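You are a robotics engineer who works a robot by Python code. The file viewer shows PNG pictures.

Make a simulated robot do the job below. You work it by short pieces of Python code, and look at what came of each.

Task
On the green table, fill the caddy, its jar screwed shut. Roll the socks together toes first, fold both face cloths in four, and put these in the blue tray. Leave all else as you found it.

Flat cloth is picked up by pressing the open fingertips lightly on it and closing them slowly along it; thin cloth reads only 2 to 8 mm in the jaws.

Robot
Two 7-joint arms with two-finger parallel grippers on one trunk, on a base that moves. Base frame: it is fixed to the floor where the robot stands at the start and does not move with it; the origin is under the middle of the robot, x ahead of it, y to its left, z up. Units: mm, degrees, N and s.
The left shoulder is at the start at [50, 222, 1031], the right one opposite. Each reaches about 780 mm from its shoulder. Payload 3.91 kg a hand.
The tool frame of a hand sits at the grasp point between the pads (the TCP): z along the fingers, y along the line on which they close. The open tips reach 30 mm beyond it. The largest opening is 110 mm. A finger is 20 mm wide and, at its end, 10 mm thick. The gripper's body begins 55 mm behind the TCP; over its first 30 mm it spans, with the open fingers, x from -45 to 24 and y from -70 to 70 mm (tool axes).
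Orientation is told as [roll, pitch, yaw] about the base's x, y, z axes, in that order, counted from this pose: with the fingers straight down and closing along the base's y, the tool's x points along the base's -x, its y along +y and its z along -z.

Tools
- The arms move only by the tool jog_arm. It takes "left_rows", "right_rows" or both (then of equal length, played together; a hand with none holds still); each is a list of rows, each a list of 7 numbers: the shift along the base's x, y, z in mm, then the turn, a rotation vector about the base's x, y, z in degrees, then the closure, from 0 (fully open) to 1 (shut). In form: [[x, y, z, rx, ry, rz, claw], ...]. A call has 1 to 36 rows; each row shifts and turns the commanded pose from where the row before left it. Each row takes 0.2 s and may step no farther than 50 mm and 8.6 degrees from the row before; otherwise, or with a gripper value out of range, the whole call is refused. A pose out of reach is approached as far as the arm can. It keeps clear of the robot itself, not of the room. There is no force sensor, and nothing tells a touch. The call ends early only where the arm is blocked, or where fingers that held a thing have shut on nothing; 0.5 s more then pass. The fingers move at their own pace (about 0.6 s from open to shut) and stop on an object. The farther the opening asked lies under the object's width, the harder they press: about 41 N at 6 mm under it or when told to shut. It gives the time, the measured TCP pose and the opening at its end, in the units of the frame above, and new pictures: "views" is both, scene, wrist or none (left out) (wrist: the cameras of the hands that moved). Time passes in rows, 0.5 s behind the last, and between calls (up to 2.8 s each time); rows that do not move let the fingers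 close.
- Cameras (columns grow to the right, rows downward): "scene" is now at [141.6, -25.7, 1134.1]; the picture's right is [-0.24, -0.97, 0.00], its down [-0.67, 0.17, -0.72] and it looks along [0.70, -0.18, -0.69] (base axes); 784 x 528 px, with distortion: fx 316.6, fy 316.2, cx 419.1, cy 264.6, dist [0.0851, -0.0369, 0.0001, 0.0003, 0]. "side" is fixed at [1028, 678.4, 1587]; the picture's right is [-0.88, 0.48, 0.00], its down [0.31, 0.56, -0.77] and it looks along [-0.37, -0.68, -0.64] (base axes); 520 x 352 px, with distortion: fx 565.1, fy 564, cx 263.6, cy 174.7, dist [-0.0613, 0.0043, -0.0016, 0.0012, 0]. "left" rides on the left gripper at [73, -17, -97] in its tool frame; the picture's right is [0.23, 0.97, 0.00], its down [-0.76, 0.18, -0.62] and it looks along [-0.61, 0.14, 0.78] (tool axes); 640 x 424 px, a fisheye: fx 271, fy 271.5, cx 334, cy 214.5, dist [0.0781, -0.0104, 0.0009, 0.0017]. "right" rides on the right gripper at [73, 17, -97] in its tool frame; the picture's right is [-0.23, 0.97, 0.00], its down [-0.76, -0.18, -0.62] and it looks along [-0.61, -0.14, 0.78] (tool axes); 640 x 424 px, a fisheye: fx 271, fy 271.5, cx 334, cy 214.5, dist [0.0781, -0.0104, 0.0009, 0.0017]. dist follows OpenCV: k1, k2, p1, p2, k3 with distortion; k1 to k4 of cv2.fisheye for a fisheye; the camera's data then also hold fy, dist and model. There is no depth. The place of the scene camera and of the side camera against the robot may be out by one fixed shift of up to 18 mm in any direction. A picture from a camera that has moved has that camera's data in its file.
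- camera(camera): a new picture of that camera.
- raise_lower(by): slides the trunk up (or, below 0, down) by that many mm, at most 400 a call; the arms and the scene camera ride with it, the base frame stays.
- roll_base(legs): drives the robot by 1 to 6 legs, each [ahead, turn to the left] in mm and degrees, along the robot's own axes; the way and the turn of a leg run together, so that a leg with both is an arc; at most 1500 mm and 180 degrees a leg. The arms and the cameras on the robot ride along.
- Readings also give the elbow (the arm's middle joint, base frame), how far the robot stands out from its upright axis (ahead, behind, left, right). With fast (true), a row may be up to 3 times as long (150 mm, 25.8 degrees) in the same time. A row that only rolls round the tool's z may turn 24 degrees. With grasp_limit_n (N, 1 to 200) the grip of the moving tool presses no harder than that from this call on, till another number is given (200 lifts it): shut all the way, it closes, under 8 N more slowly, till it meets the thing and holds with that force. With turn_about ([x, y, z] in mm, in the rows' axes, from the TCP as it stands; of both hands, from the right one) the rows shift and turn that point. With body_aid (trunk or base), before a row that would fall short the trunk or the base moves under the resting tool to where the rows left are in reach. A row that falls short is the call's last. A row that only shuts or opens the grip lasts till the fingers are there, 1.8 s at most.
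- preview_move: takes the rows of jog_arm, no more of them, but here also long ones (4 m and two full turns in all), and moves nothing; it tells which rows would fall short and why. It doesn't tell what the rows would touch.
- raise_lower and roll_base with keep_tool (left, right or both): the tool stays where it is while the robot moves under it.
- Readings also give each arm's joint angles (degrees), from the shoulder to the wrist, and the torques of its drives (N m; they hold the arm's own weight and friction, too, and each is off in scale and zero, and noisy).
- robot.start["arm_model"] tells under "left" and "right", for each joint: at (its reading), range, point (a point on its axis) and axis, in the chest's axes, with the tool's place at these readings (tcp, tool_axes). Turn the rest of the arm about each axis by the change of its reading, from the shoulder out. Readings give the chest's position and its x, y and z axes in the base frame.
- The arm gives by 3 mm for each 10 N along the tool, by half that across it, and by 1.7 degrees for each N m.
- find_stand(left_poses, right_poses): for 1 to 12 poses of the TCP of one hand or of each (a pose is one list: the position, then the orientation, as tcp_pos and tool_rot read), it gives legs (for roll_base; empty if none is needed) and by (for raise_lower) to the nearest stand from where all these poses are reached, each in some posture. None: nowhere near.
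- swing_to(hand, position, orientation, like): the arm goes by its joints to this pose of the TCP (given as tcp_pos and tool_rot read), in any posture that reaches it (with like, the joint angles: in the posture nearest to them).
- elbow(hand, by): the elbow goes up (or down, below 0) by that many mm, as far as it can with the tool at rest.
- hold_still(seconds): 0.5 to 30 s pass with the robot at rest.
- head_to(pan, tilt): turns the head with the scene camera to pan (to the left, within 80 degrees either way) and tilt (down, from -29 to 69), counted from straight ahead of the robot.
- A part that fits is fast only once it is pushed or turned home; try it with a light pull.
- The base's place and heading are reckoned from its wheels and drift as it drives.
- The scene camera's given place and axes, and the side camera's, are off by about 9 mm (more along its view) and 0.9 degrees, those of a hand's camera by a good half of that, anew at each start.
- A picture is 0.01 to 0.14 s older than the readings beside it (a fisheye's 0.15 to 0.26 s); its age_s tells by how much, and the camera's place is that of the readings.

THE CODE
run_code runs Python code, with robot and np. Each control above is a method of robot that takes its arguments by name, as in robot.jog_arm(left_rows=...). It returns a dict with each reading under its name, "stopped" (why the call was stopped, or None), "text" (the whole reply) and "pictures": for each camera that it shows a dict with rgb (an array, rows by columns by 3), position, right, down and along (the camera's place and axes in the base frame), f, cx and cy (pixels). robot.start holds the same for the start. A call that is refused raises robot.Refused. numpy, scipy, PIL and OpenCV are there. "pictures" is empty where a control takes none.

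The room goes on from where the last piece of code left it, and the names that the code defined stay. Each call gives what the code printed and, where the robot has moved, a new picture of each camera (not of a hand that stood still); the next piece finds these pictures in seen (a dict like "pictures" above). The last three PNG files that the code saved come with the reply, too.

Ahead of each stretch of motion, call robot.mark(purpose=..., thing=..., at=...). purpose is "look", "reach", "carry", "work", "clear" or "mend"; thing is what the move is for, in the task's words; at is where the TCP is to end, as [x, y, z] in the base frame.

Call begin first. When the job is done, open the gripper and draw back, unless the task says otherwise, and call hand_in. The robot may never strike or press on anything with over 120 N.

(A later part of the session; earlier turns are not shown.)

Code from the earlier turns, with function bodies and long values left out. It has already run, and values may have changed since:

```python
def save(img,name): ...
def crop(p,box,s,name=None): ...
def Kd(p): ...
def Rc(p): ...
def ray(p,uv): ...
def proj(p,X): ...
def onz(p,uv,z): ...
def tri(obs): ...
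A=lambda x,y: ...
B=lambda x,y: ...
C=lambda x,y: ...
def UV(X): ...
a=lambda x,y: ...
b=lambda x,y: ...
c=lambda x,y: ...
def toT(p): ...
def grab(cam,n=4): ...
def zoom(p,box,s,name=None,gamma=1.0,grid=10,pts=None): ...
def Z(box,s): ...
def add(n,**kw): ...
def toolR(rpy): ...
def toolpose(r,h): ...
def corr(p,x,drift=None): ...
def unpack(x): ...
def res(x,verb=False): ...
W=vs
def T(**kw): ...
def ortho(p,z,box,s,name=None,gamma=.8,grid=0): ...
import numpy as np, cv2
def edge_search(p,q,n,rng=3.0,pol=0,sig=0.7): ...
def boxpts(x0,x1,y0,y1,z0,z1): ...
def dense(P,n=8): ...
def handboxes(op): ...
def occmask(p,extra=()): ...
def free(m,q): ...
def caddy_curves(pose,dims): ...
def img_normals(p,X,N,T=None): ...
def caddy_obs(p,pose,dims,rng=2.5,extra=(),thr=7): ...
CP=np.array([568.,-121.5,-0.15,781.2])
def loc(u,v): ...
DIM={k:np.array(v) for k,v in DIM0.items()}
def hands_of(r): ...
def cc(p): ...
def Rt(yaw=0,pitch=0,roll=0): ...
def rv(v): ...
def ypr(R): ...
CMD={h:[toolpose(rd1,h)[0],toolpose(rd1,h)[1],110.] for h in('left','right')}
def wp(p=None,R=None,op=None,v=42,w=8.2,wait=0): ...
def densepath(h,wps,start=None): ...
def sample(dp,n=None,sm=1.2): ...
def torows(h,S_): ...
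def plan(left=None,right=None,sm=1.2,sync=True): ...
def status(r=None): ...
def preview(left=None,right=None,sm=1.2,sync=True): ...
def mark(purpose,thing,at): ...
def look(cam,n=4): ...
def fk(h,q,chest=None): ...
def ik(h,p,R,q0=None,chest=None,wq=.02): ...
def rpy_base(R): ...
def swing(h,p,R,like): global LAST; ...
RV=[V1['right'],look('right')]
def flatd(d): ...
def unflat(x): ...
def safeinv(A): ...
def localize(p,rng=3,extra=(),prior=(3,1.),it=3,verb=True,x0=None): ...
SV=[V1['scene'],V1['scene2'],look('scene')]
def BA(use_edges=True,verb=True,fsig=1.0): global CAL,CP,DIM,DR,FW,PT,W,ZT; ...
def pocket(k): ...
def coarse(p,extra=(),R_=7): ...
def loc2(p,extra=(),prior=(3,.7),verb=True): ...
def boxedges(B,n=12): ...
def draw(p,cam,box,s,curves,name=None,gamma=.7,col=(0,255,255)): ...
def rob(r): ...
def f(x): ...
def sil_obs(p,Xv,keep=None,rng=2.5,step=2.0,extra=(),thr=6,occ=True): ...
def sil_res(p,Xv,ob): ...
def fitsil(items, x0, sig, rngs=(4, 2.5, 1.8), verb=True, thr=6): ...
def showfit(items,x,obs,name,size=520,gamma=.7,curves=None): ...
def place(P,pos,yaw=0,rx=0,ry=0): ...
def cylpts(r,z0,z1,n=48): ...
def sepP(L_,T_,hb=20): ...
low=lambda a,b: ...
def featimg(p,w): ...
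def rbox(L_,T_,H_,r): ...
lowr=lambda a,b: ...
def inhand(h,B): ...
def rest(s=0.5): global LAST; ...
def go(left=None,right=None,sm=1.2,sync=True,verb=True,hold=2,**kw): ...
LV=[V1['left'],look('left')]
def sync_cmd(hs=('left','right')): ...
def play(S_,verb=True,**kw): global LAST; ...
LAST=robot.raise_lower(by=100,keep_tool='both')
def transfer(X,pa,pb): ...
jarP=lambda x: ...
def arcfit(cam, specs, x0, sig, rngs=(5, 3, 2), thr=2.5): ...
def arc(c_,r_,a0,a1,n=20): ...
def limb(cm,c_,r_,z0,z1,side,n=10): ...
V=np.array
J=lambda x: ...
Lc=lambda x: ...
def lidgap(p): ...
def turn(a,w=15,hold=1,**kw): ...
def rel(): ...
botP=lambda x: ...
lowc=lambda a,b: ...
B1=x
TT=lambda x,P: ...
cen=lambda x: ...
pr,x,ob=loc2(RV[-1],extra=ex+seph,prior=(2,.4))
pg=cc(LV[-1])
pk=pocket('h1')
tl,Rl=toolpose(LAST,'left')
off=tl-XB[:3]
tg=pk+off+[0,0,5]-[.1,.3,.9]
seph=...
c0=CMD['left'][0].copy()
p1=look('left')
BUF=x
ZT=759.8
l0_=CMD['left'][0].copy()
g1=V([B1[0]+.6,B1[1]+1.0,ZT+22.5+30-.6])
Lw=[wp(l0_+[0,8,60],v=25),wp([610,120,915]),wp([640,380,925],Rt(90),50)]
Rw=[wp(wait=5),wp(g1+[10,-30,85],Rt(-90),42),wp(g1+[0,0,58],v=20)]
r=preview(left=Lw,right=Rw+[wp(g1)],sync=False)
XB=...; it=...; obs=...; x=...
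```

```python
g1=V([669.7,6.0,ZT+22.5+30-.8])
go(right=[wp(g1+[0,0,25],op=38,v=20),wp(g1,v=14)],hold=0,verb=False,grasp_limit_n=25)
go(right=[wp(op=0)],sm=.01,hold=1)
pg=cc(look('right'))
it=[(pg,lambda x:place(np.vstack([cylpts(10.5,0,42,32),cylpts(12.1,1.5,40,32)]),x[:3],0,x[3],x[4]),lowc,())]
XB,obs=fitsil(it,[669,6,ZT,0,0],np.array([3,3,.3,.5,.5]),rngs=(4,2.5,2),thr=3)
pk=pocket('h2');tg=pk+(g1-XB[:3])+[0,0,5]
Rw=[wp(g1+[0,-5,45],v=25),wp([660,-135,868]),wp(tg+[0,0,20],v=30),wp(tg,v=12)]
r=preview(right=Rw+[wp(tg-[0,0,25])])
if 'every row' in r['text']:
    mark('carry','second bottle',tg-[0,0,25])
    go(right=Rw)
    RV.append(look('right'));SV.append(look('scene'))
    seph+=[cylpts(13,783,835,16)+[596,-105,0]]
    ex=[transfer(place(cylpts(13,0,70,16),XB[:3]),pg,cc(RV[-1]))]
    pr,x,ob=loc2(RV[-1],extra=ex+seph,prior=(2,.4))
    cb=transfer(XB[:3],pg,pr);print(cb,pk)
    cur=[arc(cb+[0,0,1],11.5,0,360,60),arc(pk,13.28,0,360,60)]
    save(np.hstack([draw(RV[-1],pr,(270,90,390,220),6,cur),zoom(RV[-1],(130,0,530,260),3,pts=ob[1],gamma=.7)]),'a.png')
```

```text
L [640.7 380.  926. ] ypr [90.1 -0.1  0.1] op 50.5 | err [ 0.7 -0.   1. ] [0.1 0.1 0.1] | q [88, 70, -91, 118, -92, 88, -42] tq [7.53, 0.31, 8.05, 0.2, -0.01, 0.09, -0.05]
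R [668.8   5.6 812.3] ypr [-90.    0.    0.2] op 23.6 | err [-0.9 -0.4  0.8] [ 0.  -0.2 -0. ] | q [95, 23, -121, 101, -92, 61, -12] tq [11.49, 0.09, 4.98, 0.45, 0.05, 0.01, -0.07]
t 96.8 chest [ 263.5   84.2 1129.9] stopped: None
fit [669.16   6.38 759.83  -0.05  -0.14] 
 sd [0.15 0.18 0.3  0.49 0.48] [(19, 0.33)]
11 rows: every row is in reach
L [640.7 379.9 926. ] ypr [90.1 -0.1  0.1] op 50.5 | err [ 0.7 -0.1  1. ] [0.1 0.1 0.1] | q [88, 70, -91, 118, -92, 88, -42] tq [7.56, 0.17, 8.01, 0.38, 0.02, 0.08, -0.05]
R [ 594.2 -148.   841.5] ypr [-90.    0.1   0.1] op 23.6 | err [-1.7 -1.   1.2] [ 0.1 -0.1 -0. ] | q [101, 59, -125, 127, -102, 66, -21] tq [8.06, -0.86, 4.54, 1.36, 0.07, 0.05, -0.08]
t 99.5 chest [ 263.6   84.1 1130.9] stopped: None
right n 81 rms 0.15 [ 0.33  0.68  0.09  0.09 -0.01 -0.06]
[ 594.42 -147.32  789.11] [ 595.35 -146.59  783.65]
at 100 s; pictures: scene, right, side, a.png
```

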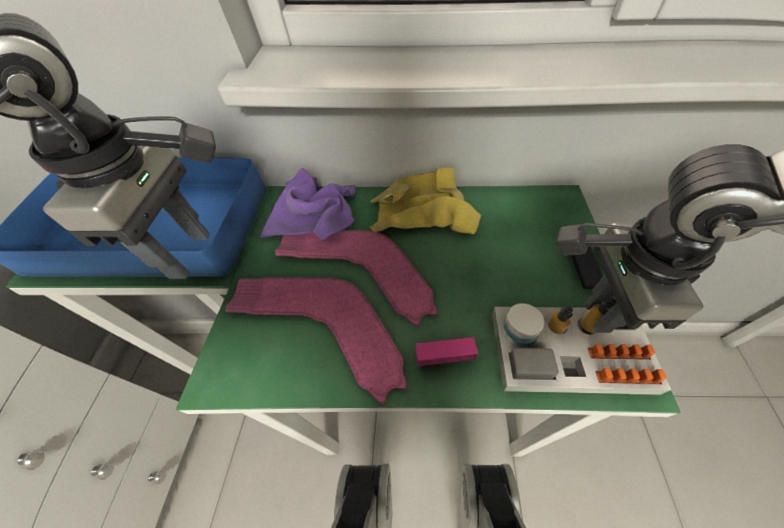

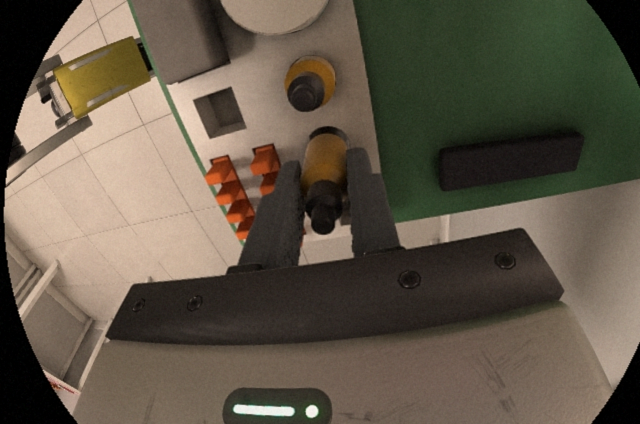

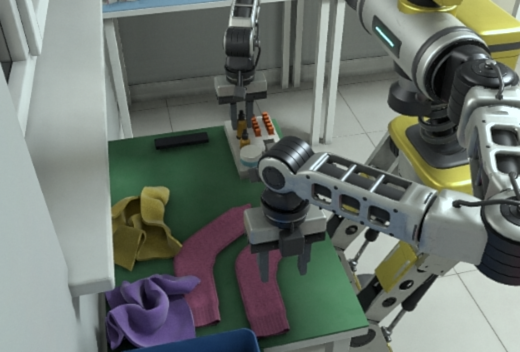

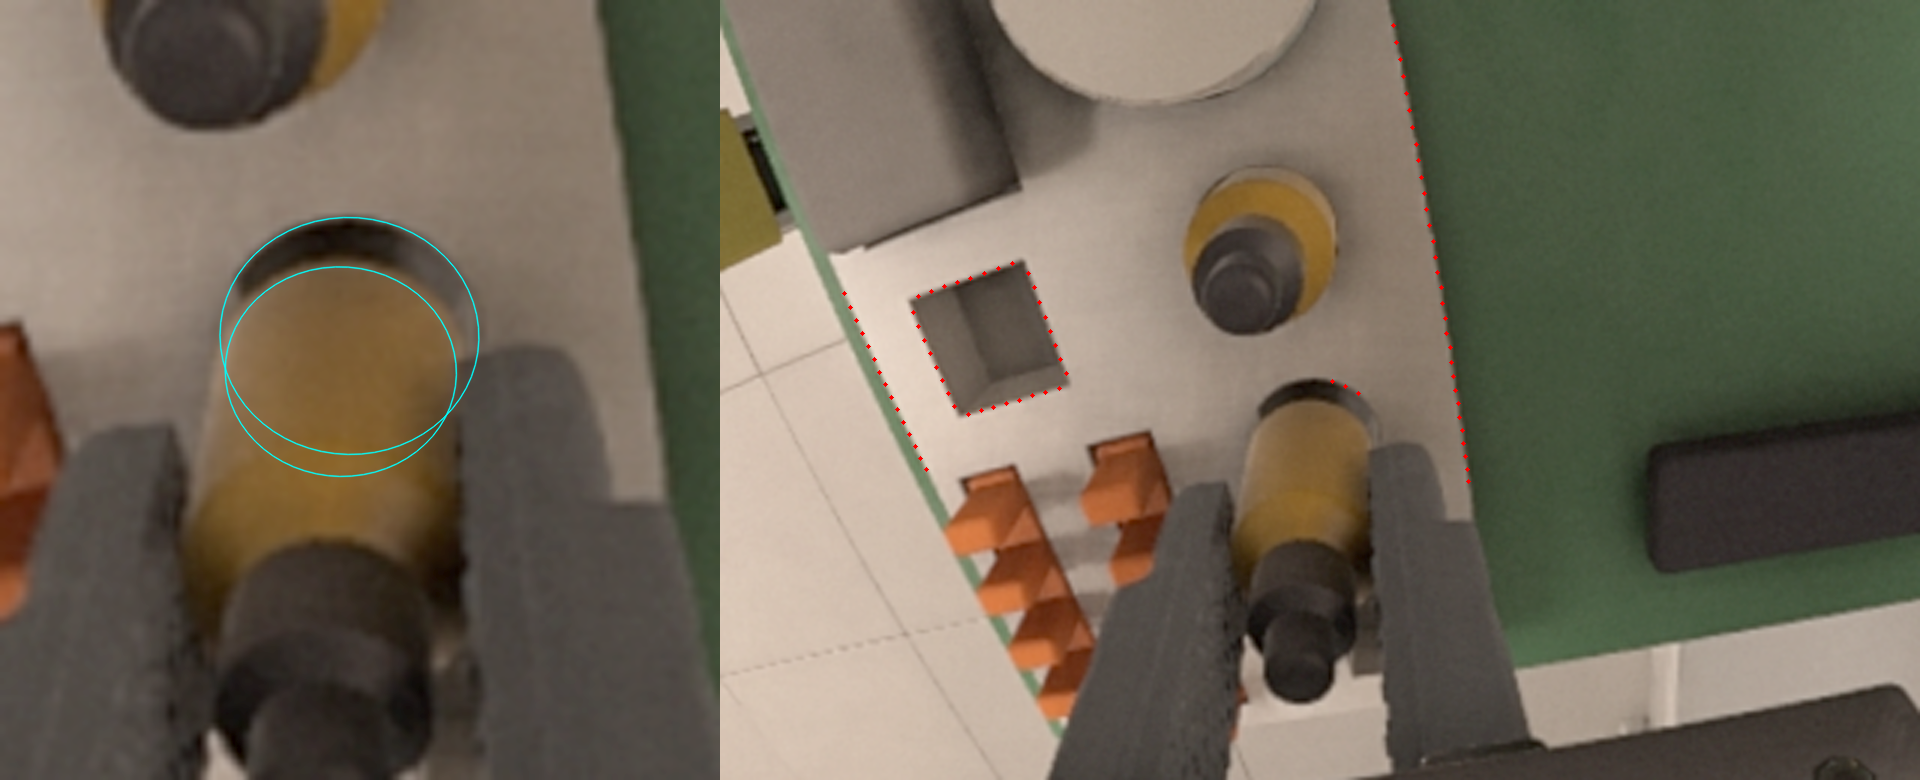

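```python
c0=CMD['right'][0].copy()
go(right=[wp(c0+[.8,.6,-3.5],v=4),wp(c0+[.8,.6,-25.2],v=6)],sm=.8,hold=0)
if abs(toolpose(LAST,'right')[0][2]-CMD['right'][0][2])<2.2:
    go(right=[wp(op=32)],sm=.01,hold=0,verb=False)
    psi=BUF[2]-180;RG=Rt(psi,-30);fw=V([np.cos(np.radians(psi)),np.sin(np.radians(psi)),0])
    gpt=V([BUF[0],BUF[1],ZT+12.5])-22*fw;gB=gpt-24*RG[:,2]
    c0=CMD['right'][0].copy()
    Rw=[wp(c0+[0,0,62],v=25),wp([580,-20,895],Rt(-88,-10),42),wp(gB-45*RG[:,2]+[0,0,15],RG,v=35),wp(gB-32*RG[:,2],v=15)]
    RF=Rt(-90+CP[2],60);gF=pocket('sq')+[0,0,64+5]-24*RF[:,2]
    r=preview(right=Rw+[wp(gB),wp(gB+[0,0,90]),wp(gF+[0,0,40],RF),wp(gF),wp(gF-[0,0,25])])
    if 'every row' in r['text']:
        mark('reach','buffer block',gB)
        go(right=Rw)
        RV.append(look('right'));SV.append(look('scene'))
        FEAT=(1,-1.3,.3)
        it=[(cc(RV[-1]),lambda x:place(rbox(x[3],x[4],x[5],x[6]),[x[0],x[1],x[7]],x[2]),None,())]
        x,obs=fitsil(it,[560.5,57.2,96.6,84,24.3,24.3,1,ZT],np.array([5,5,5,.7,.5,.5,1,1]),rngs=(4,2.5,2),thr=4);showfit(it,x,obs,'b.png',700);BX=x
```

```text
L [640.6 379.9 926.1] ypr [90.1 -0.1  0.1] op 50.5 | err [ 0.6 -0.1  1.1] [0.1 0.1 0.1] | q [88, 70, -91, 118, -92, 88, -42] tq [7.35, 0.34, 8.0, 0.41, -0.01, 0.06, -0.04]
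R [ 595.8 -146.8  817.2] ypr [-90.    0.1   0.1] op 23.6 | err [-0.9 -0.4  2.1] [ 0.1 -0.1 -0. ] | q [94, 58, -123, 125, -106, 65, -21] tq [6.4, -0.81, 3.91, 1.19, -0.1, -0.2, -0.09]
t 101.1 chest [ 263.4   84.3 1131.6] stopped: None
29 rows: every row is in reach
L [640.7 380.  926. ] ypr [90.1 -0.1  0.1] op 50.5 | err [ 0.7 -0.   1. ] [0.1 0.1 0.1] | q [88, 70, -91, 118, -92, 88, -42] tq [7.42, 0.75, 7.87, 0.23, 0.02, 0.08, -0.04]
R [553.6 106.5 822.1] ypr [-83.2 -29.7  -0.3] op 42.6 | err [-1.2 -0.4  1.3] [0.3 0.3 0. ] | q [89, -13, -117, 93, -87, 92, 9] tq [9.77, 0.59, 4.67, 0.89, 0.08, 0.44, -0.03]
t 104.8 chest [ 263.5   84.2 1130.2] stopped: None
fit [559.39  58.96  96.5   83.98  24.91  24.54   2.26 760.46] 
 sd [0.05 1.   0.11 0.59 0.17 0.35 0.37 0.72] [(130, 0.14)]
at 105 s; pictures: scene, right, side, b.png
```

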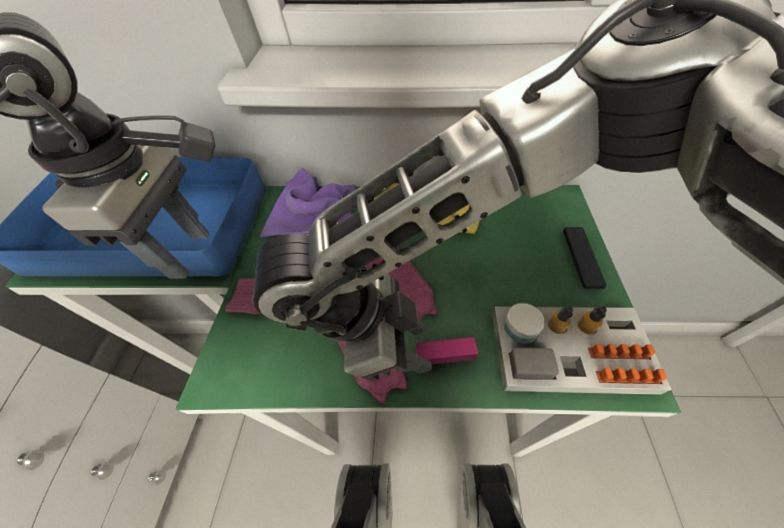

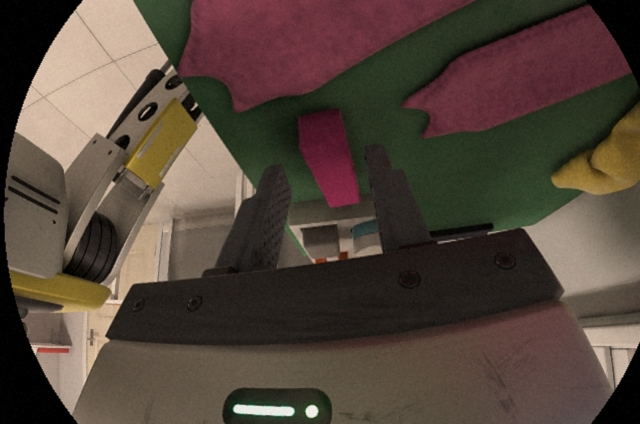

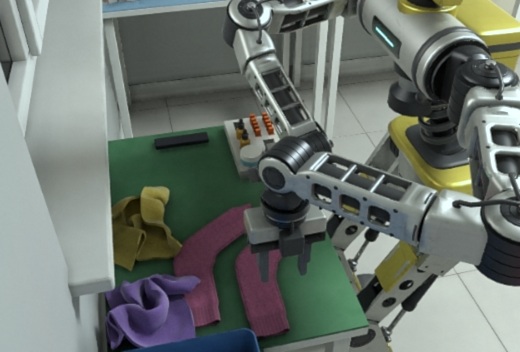

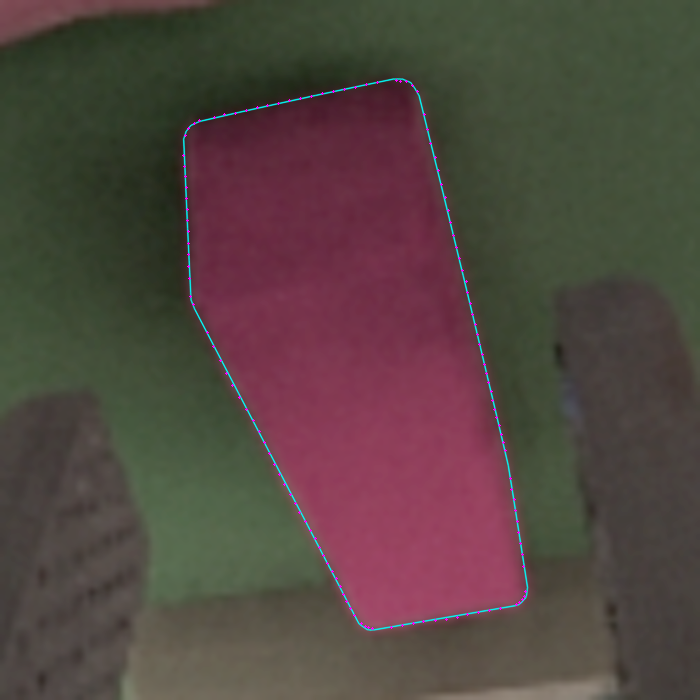

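```python
gB=gB+[0,.8,-1.]
go(right=[wp(gB,v=12)],hold=0,verb=False,grasp_limit_n=25)
go(right=[wp(op=0)],sm=.01,hold=1)
pg=cc(look('right'))
it=[(pg,lambda x:place(rbox(84,24.7,24.5,2.2),x[:3],x[3],x[4],x[5]),None,())]
BX,obs=fitsil(it,[559.4,58.5,760.3,96.6,0,0],np.array([2,2,.5,1,.5,.5]),rngs=(4,2.5,2),thr=4)
pk=pocket('sq');RF=Rt(-90+CP[2],60)
G=lambda g,R: V(g)-24*R[:,2]
Rm=Rt(-87,20)
Rw=[wp(G(gpt+[0,0,55],RG),v=25),wp(G([550,10,872],Rm),Rm),wp(G(pk+[1,-.5,102],RF),RF),wp(G(pk+[1,.5,85],RF),v=20),wp(G(pk+[1,.5,64.5+5],RF),v=12)]
mark('carry','buffer block',G(pk+[0,0,44],RF))
go(right=Rw)
RV.append(look('right'));SV.append(look('scene'))
seph+=[cylpts(13,783,835,16)+[595,-147,0]]
Bv=transfer(it[0][1](BX),pg,cc(RV[-1]))
pr,x,ob=loc2(RV[-1],extra=[Bv]+seph,prior=(2,.4));ps,_,_=loc2(SV[-1],extra=[Bv]+seph,prior=(.5,.1))
bx=transfer(place(boxpts(-42,42,-12.3,12.3,0,24.5),BX[:3],*BX[3:]),pg,pr);print(bx,pk)
save(np.hstack([draw(RV[-1],pr,(250,80,410,240),5,boxedges(bx)),draw(SV[-1],ps,(530,315,620,415),8,boxedges(bx))]),'a.png')
zoom(RV[-1],(130,0,530,270),3,'b.png',pts=ob[1],gamma=.7);
```

```text
L [640.7 379.9 926. ] ypr [90.1 -0.1  0.1] op 50.5 | err [ 0.7 -0.1  1. ] [0.1 0.1 0.1] | q [88, 70, -91, 118, -92, 88, -42] tq [7.39, 0.39, 7.91, 0.45, 0.01, 0.09, -0.08]
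R [555.8  90.7 793.6] ypr [-83.2 -30.   -0.3] op 20.5 | err [-0.8 -1.   1.5] [-0.   0.3  0. ] | q [87, -12, -121, 93, -90, 90, 9] tq [9.13, -0.68, 4.33, 0.48, 0.17, 0.59, -0.1]
t 107.2 chest [ 263.5   84.2 1130.2] stopped: None
fit [560.03  58.03 759.82 100.08   0.09   0.33] 
 sd [0.2  0.69 0.41 0.29 0.46 0.37] [(46, 0.57)]
L [640.7 379.9 926.1] ypr [90.1 -0.1  0.1] op 50.5 | err [ 0.7 -0.1  1.1] [0.1 0.1 0.1] | q [88, 70, -91, 118, -92, 88, -42] tq [7.37, -0.01, 7.74, 0.27, 0.04, 0.09, -0.04]
R [ 536.2 -130.1  866.4] ypr [-90.4  59.8  -0.1] op 19.4 | err [-1.5 -0.3  1.2] [-0.2  0.1  0.1] | q [75, 89, -112, 122, -35, 43, -104] tq [3.89, 2.95, 4.23, 2.91, 0.52, 0.3, -0.02]
t 111.1 chest [ 263.5   84.2 1130.1] stopped: None
right n 20 rms 0.09 [ 0.92  0.8   0.82 -0.06  0.13  0.06]
scene n 28 rms 0.05 [-0.08  0.05 -0.06 -0.01 -0.03 -0.02]
[[ 552.14  -96.81  790.94]
 [ 551.86 -121.3   791.21]
 [ 527.59  -96.54  789.52]
 [ 527.3  -121.03  789.79]
 [ 547.32  -95.84  874.79]
 [ 547.04 -120.33  875.06]
 [ 522.77  -95.57  873.38]
 [ 522.48 -120.06  873.65]] [ 536.85 -109.49  783.65]
at 111 s; pictures: scene, right, side, a.png, b.png
```

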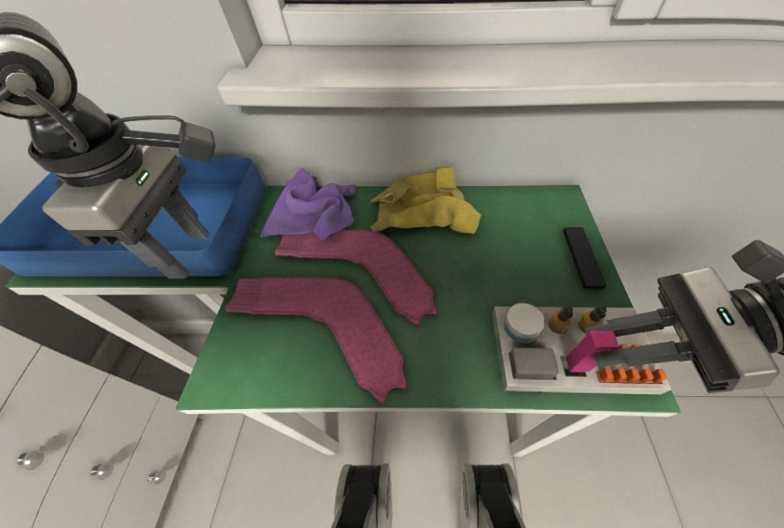

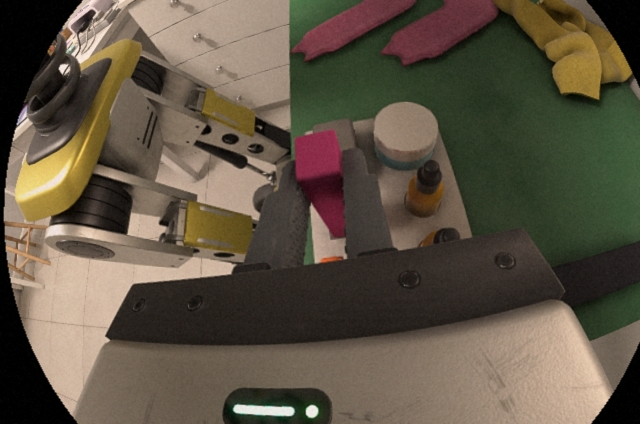

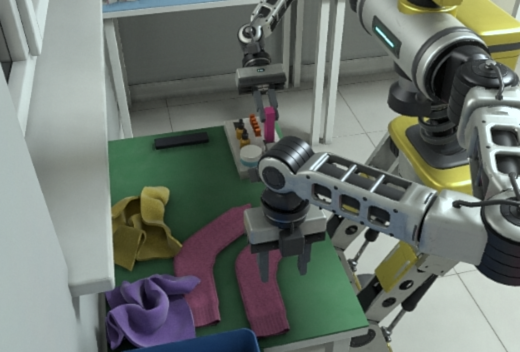

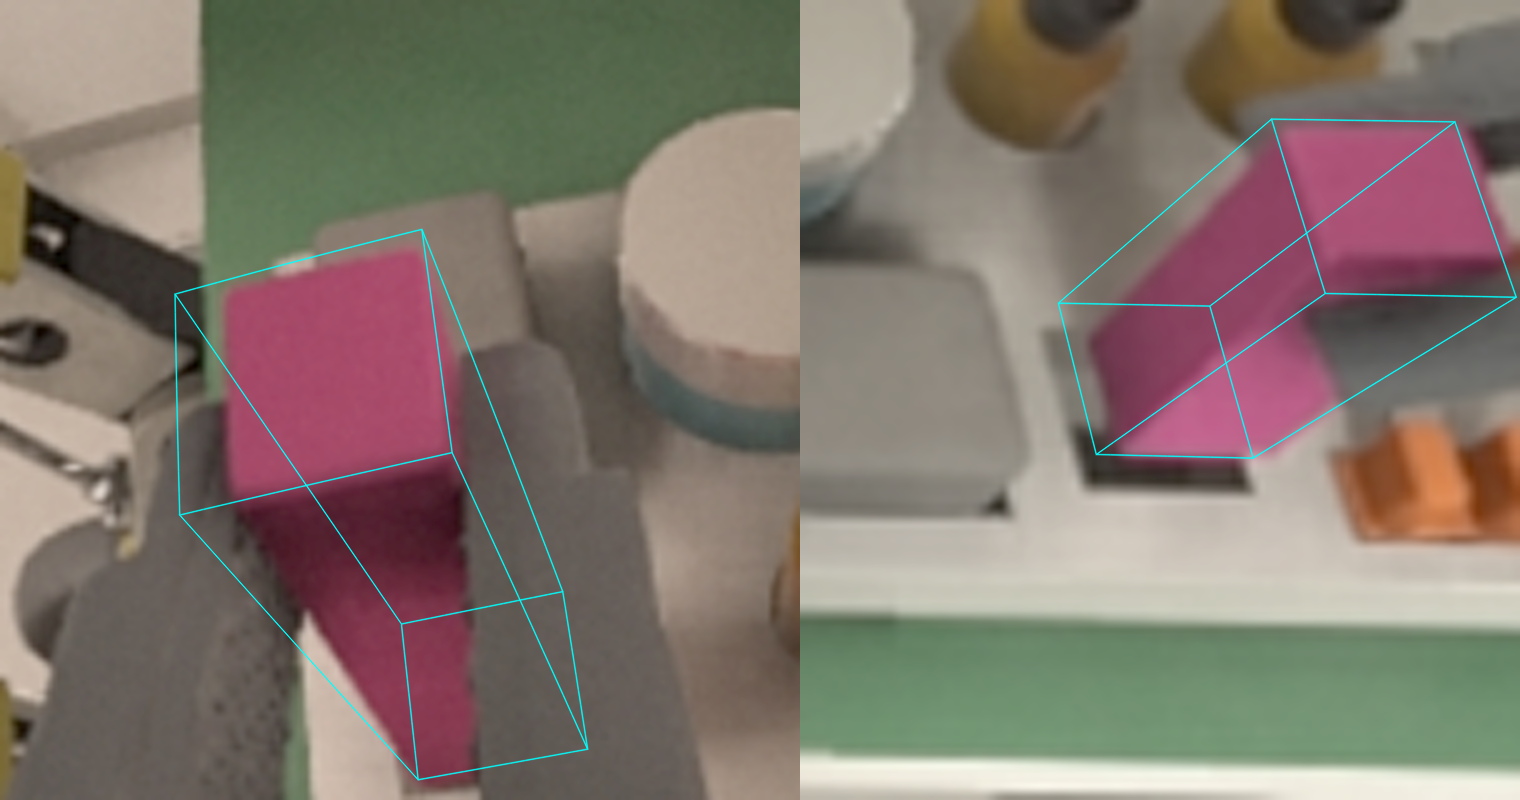

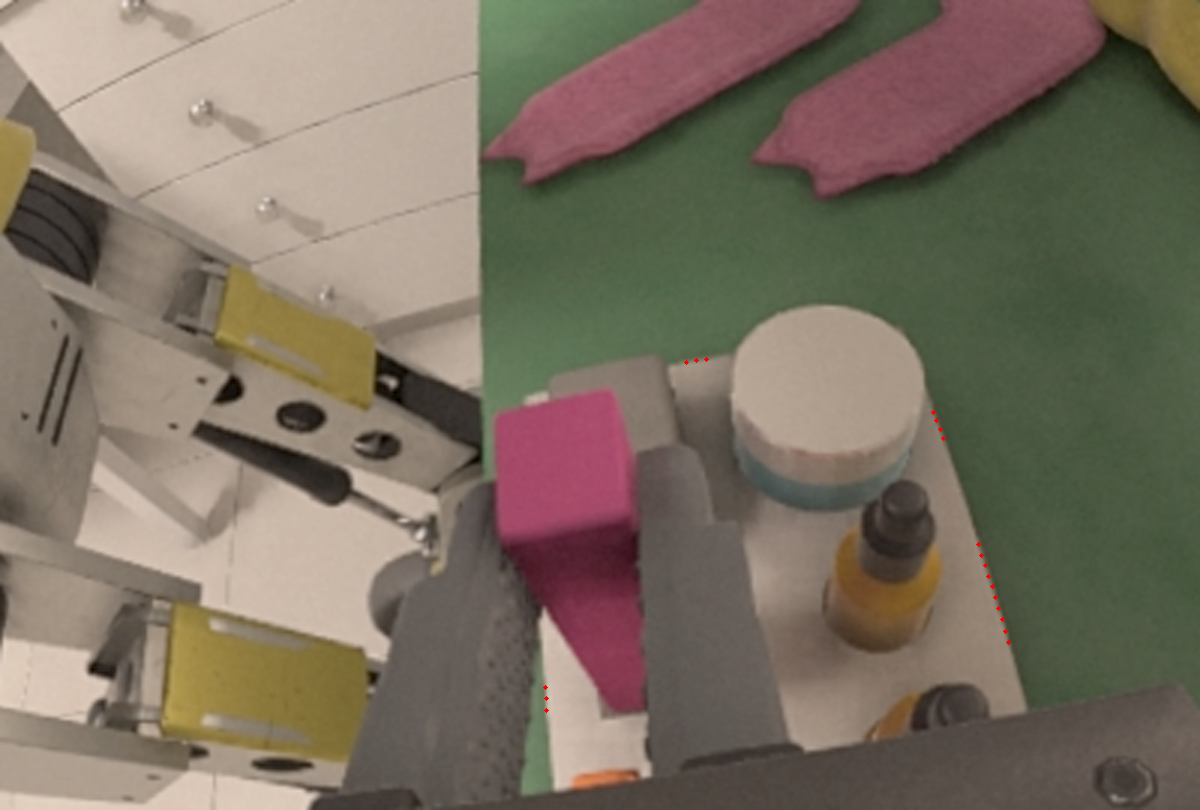

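```python
it=[(p_,lambda x:place(rbox(24.6,24.6,84,2.0),x[:3],x[3],x[4],x[5]),None,()) for p_ in(pr,ps)]
import copy
def noocc(p): q=dict(p);q['hands']={};return q
it=[(noocc(a_),b_,c_,[RV[-1]['hands']['right'][0]+dense(bb,3)@RV[-1]['hands']['right'][1].T for bb in handboxes(27)[:2]] if a_ is ps else [RV[-1]['hands']['right'][0]+dense(bb,3)@RV[-1]['hands']['right'][1].T for bb in handboxes(27)[1:2]]) for a_,b_,c_,_ in it]
x,obs=fitsil(it,[537,-110.5,789.5,CP[2],0,0],np.array([3,3,3,1,2,2]),rngs=(5,3,2,1.5),thr=5)
d=DIM['sq'];hole=place(boxpts(-d[2],d[2],-d[3],d[3],0,0.01),pk,CP[2])
showfit(it,x,obs,'a.png',800,curves=boxedges(hole));print(pk)
```

```text
fit [ 538.95 -111.03  791.75   -0.45   -1.16   -3.16] 
 sd [0.26 0.18 0.21 0.68 0.19 0.26] [(44, 0.51), (24, 0.45)]
[ 536.85 -109.49  783.65]
at 111 s; pictures: a.png
```

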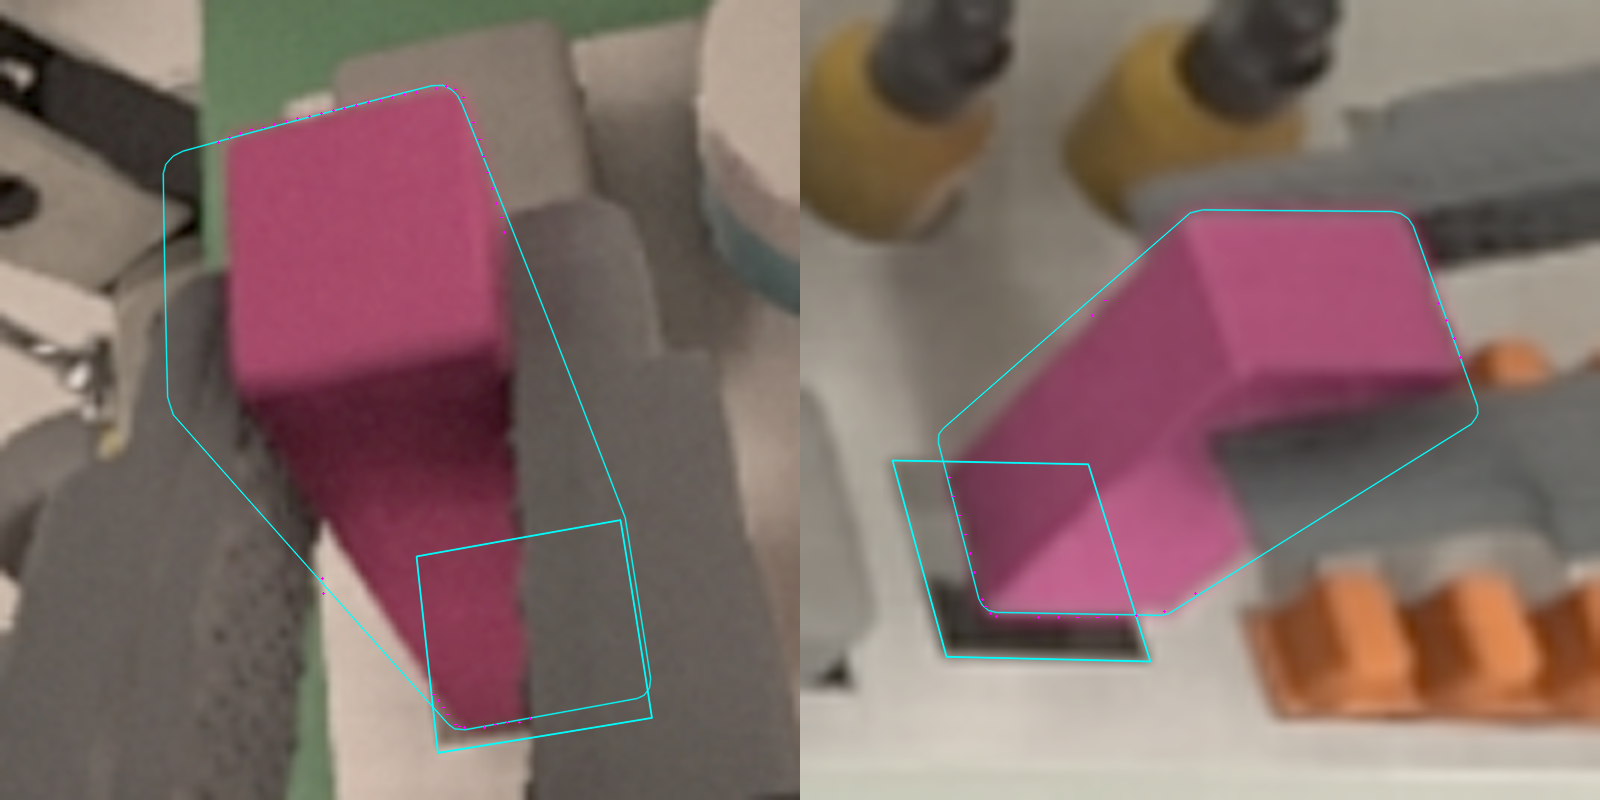

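```python
it=[(a_,lambda x:place(rbox(x[6],x[7],84,2.0),x[:3],x[3],x[4],x[5]),c_,d_) for a_,b_,c_,d_ in it]
x,obs=fitsil(it,[536.8,-111,790.5,CP[2],-1,0,20,24.6],np.array([3,3,3,1,2,2,2,.5]),rngs=(4,3,2,1.5),thr=5)
showfit(it,x,obs,'a.png',800,curves=boxedges(hole));print(pk)
```

```text
fit [ 536.64 -111.18  791.57    0.41   -1.54    0.55   19.66   24.28] 
 sd [0.19 0.18 0.21 0.57 0.22 0.19 0.15 0.2 ] [(70, 0.15), (37, 0.31)]
[ 536.85 -109.49  783.65]
at 111 s; pictures: a.png
```

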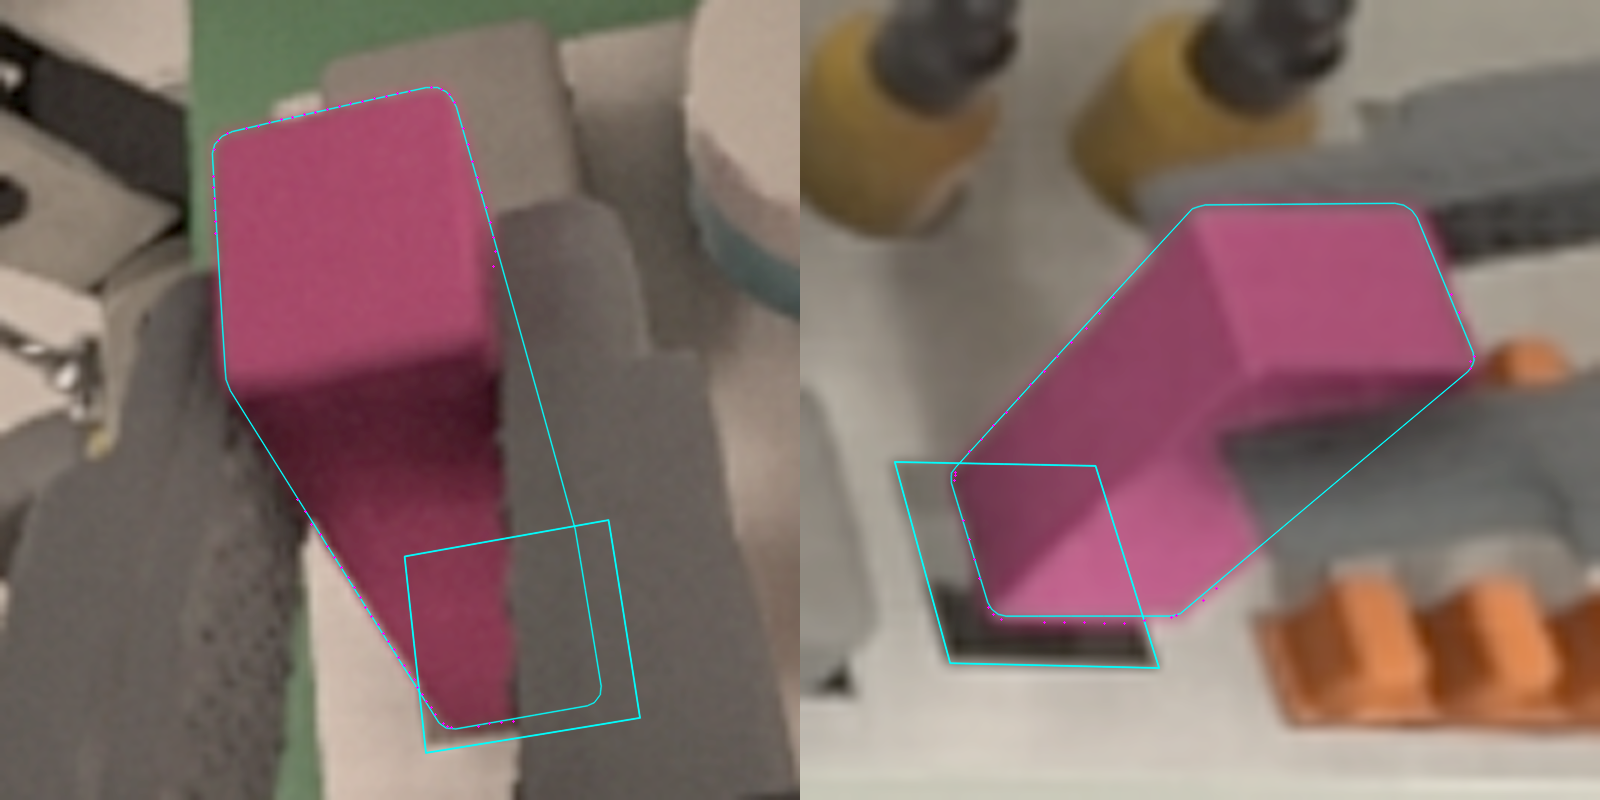

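```python
c0=CMD['right'][0].copy();Q=rv([1.4,-.3,-.5]);piv=V(x[:3])
c1=piv+Q@(c0-piv)+[.3,1.85,0]
go(right=[wp(c1-[0,0,2],Q@CMD['right'][1],v=3,w=2),wp(c1-[0,0,6],v=4)],sm=.8,grasp_limit_n=16)
RV.append(look('right'));SV.append(look('scene'))
def refit_buf(x0):
    t,R,op=RV[-1]['hands']['right'];fb=[t+dense(bb,3)@R.T for bb in handboxes(27)[:2]]
    Bv=place(rbox(25,25,84,2),x0[:3])
    pr,_,ob=localize(RV[-1],extra=[Bv]+seph,prior=(1,.15),x0=V([.5,1.2,.3,0,0,0]));ps,_,_=localize(SV[-1],extra=[Bv]+seph,prior=(.3,.05))
    fn=lambda x:place(rbox(x[6],x[7],84,2.0),x[:3],x[3],x[4],x[5])
    it=[(noocc(pr),fn,None,fb[1:]),(noocc(ps),fn,None,fb)]
    x,obs=fitsil(it,x0,np.array([3,3,3,1,2,2,2,.5]),rngs=(4,3,2,1.5),thr=5);showfit(it,x,obs,'a.png',800,curves=boxedges(hole));return x
x=refit_buf([536.9,-109.5,785.5,CP[2],0,0,20.5,24.4]);print(pk)
```

```text
L [640.7 379.9 926. ] ypr [90.1 -0.1  0.1] op 50.5 | err [ 0.7 -0.1  1. ] [0.1 0.1 0.1] | q [88, 70, -91, 118, -92, 88, -42] tq [7.31, 0.78, 7.73, 0.44, 0.02, 0.08, -0.05]
R [ 536.1 -130.7  860.4] ypr [-90.1  61.4   0.8] op 19.8 | err [-1.3 -1.   1.7] [-0.  -0.1  0.1] | q [74, 88, -113, 121, -31, 42, -109] tq [3.71, 2.26, 3.97, 2.81, 0.57, 0.32, -0.03]
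t 112.2 chest [ 263.5   84.2 1130.1] stopped: None
right n 14 rms 0.07 [ 1.03  0.95  0.02 -0.08  0.04 -0.01]
scene n 19 rms 0.04 [-0.04  0.01  0.03  0.   -0.01 -0.01]
fit [ 537.29 -109.89  786.23    0.16    0.13    0.16   20.15   24.5 ] 
 sd [0.18 0.18 0.2  0.56 0.21 0.18 0.14 0.2 ] [(71, 0.16), (39, 0.19)]
[ 536.85 -109.49  783.65]
at 112 s; pictures: scene, right, side, a.png
```

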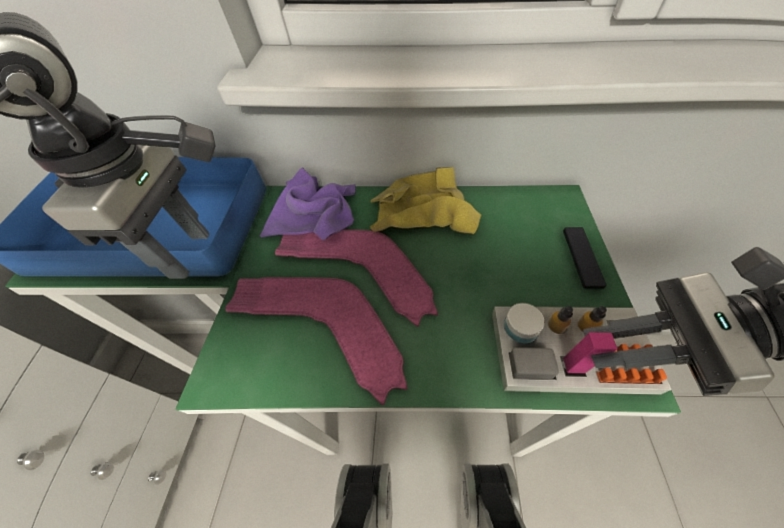

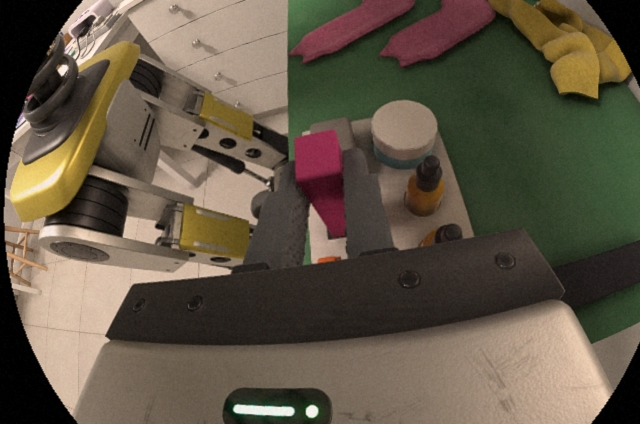

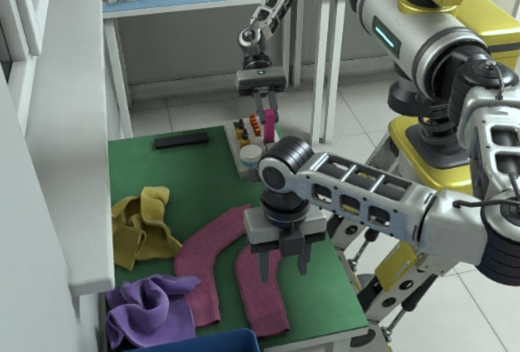

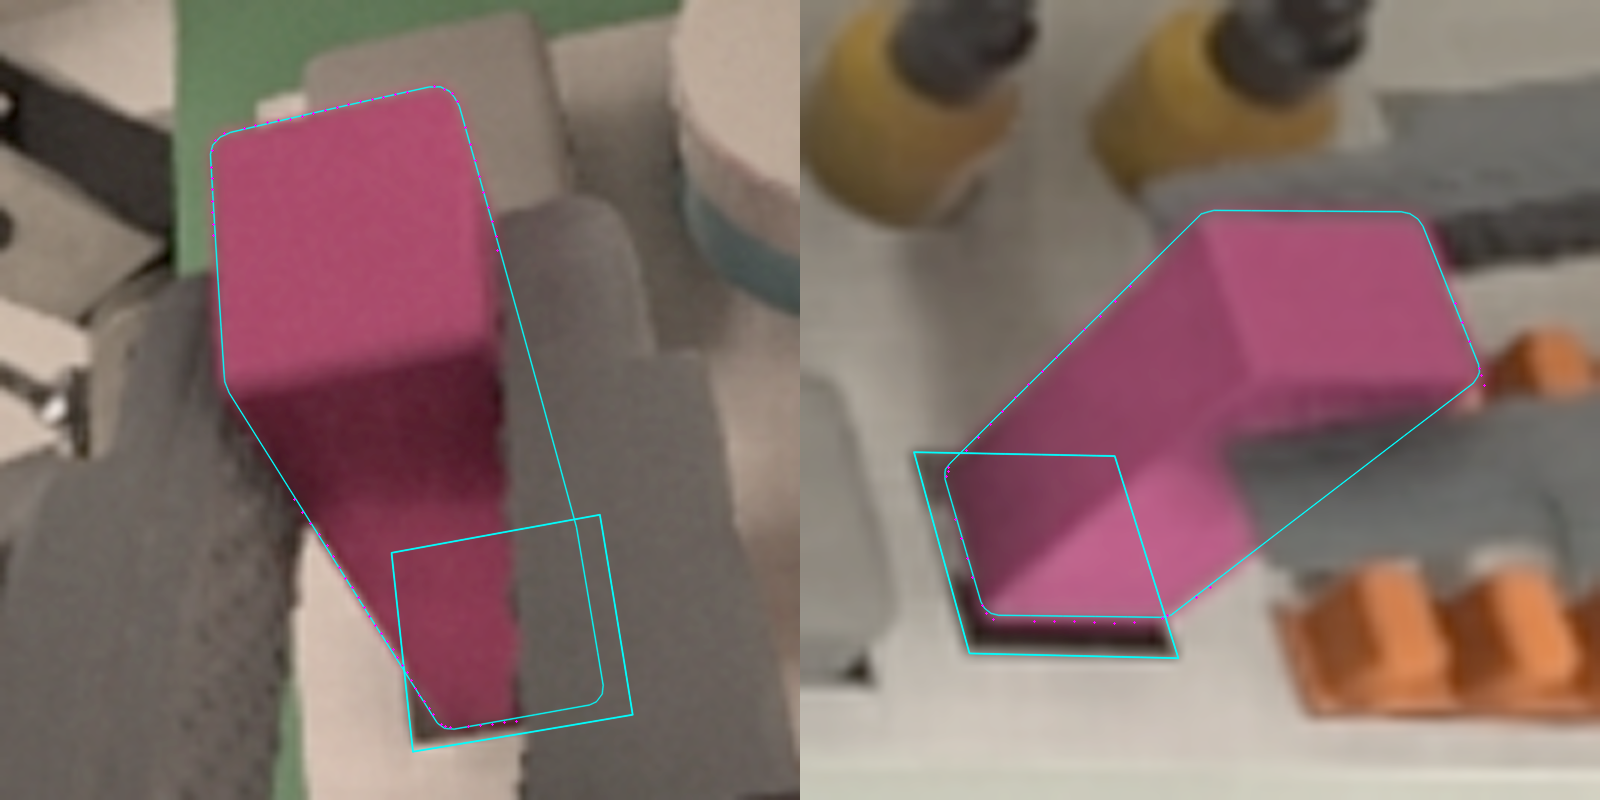

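```python
c0=CMD['right'][0].copy()
go(right=[wp(c0+[-.6,.5,-1.5],v=3),wp(c0+[-.6,.5,-9],v=5)],sm=.6,hold=0)
if toolpose(LAST,'right')[0][2]-CMD['right'][0][2]<2.4:
    go(right=[wp(c0+[-.6,.5,-22],v=7)],sm=.6,hold=1)
p1=look('right');p2=look('scene')
save(np.hstack([zoom(p1,(250,110,410,270),5,gamma=.7),zoom(p2,(540,315,640,415),8,gamma=.7)]),'a.png')
```

```text
L [640.7 380.  926. ] ypr [90.1 -0.1  0.1] op 50.5 | err [ 0.7 -0.   1. ] [0.1 0.1 0.1] | q [88, 70, -91, 118, -92, 88, -42] tq [7.47, 0.27, 7.93, 0.23, 0.04, 0.09, -0.08]
R [ 535.4 -129.7  851.6] ypr [-90.   61.5   0.9] op 19.8 | err [-1.4 -0.4  1.9] [ 0.1 -0.1  0.1] | q [72, 87, -114, 120, -30, 41, -112] tq [3.09, 2.44, 3.75, 2.38, 0.67, 0.38, -0.11]
t 113.1 chest [ 263.5   84.2 1130.1] stopped: None
L [640.6 379.9 926.1] ypr [90.1 -0.1  0.1] op 50.5 | err [ 0.6 -0.1  1.1] [0.1 0.1 0.1] | q [88, 70, -91, 118, -92, 88, -42] tq [7.32, 0.33, 7.97, 0.22, -0.01, 0.08, -0.05]
R [ 535.3 -129.9  839.2] ypr [-90.1  61.5   0.8] op 19.8 | err [-1.6 -0.7  2.5] [ 0.1 -0.1  0.1] | q [71, 86, -114, 118, -28, 40, -115] tq [2.53, 2.27, 3.35, 2.27, 0.36, 0.18, -0.09]
t 114.0 chest [ 263.4   84.2 1130.2] stopped: None
at 114 s; pictures: scene, right, side, a.png
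```

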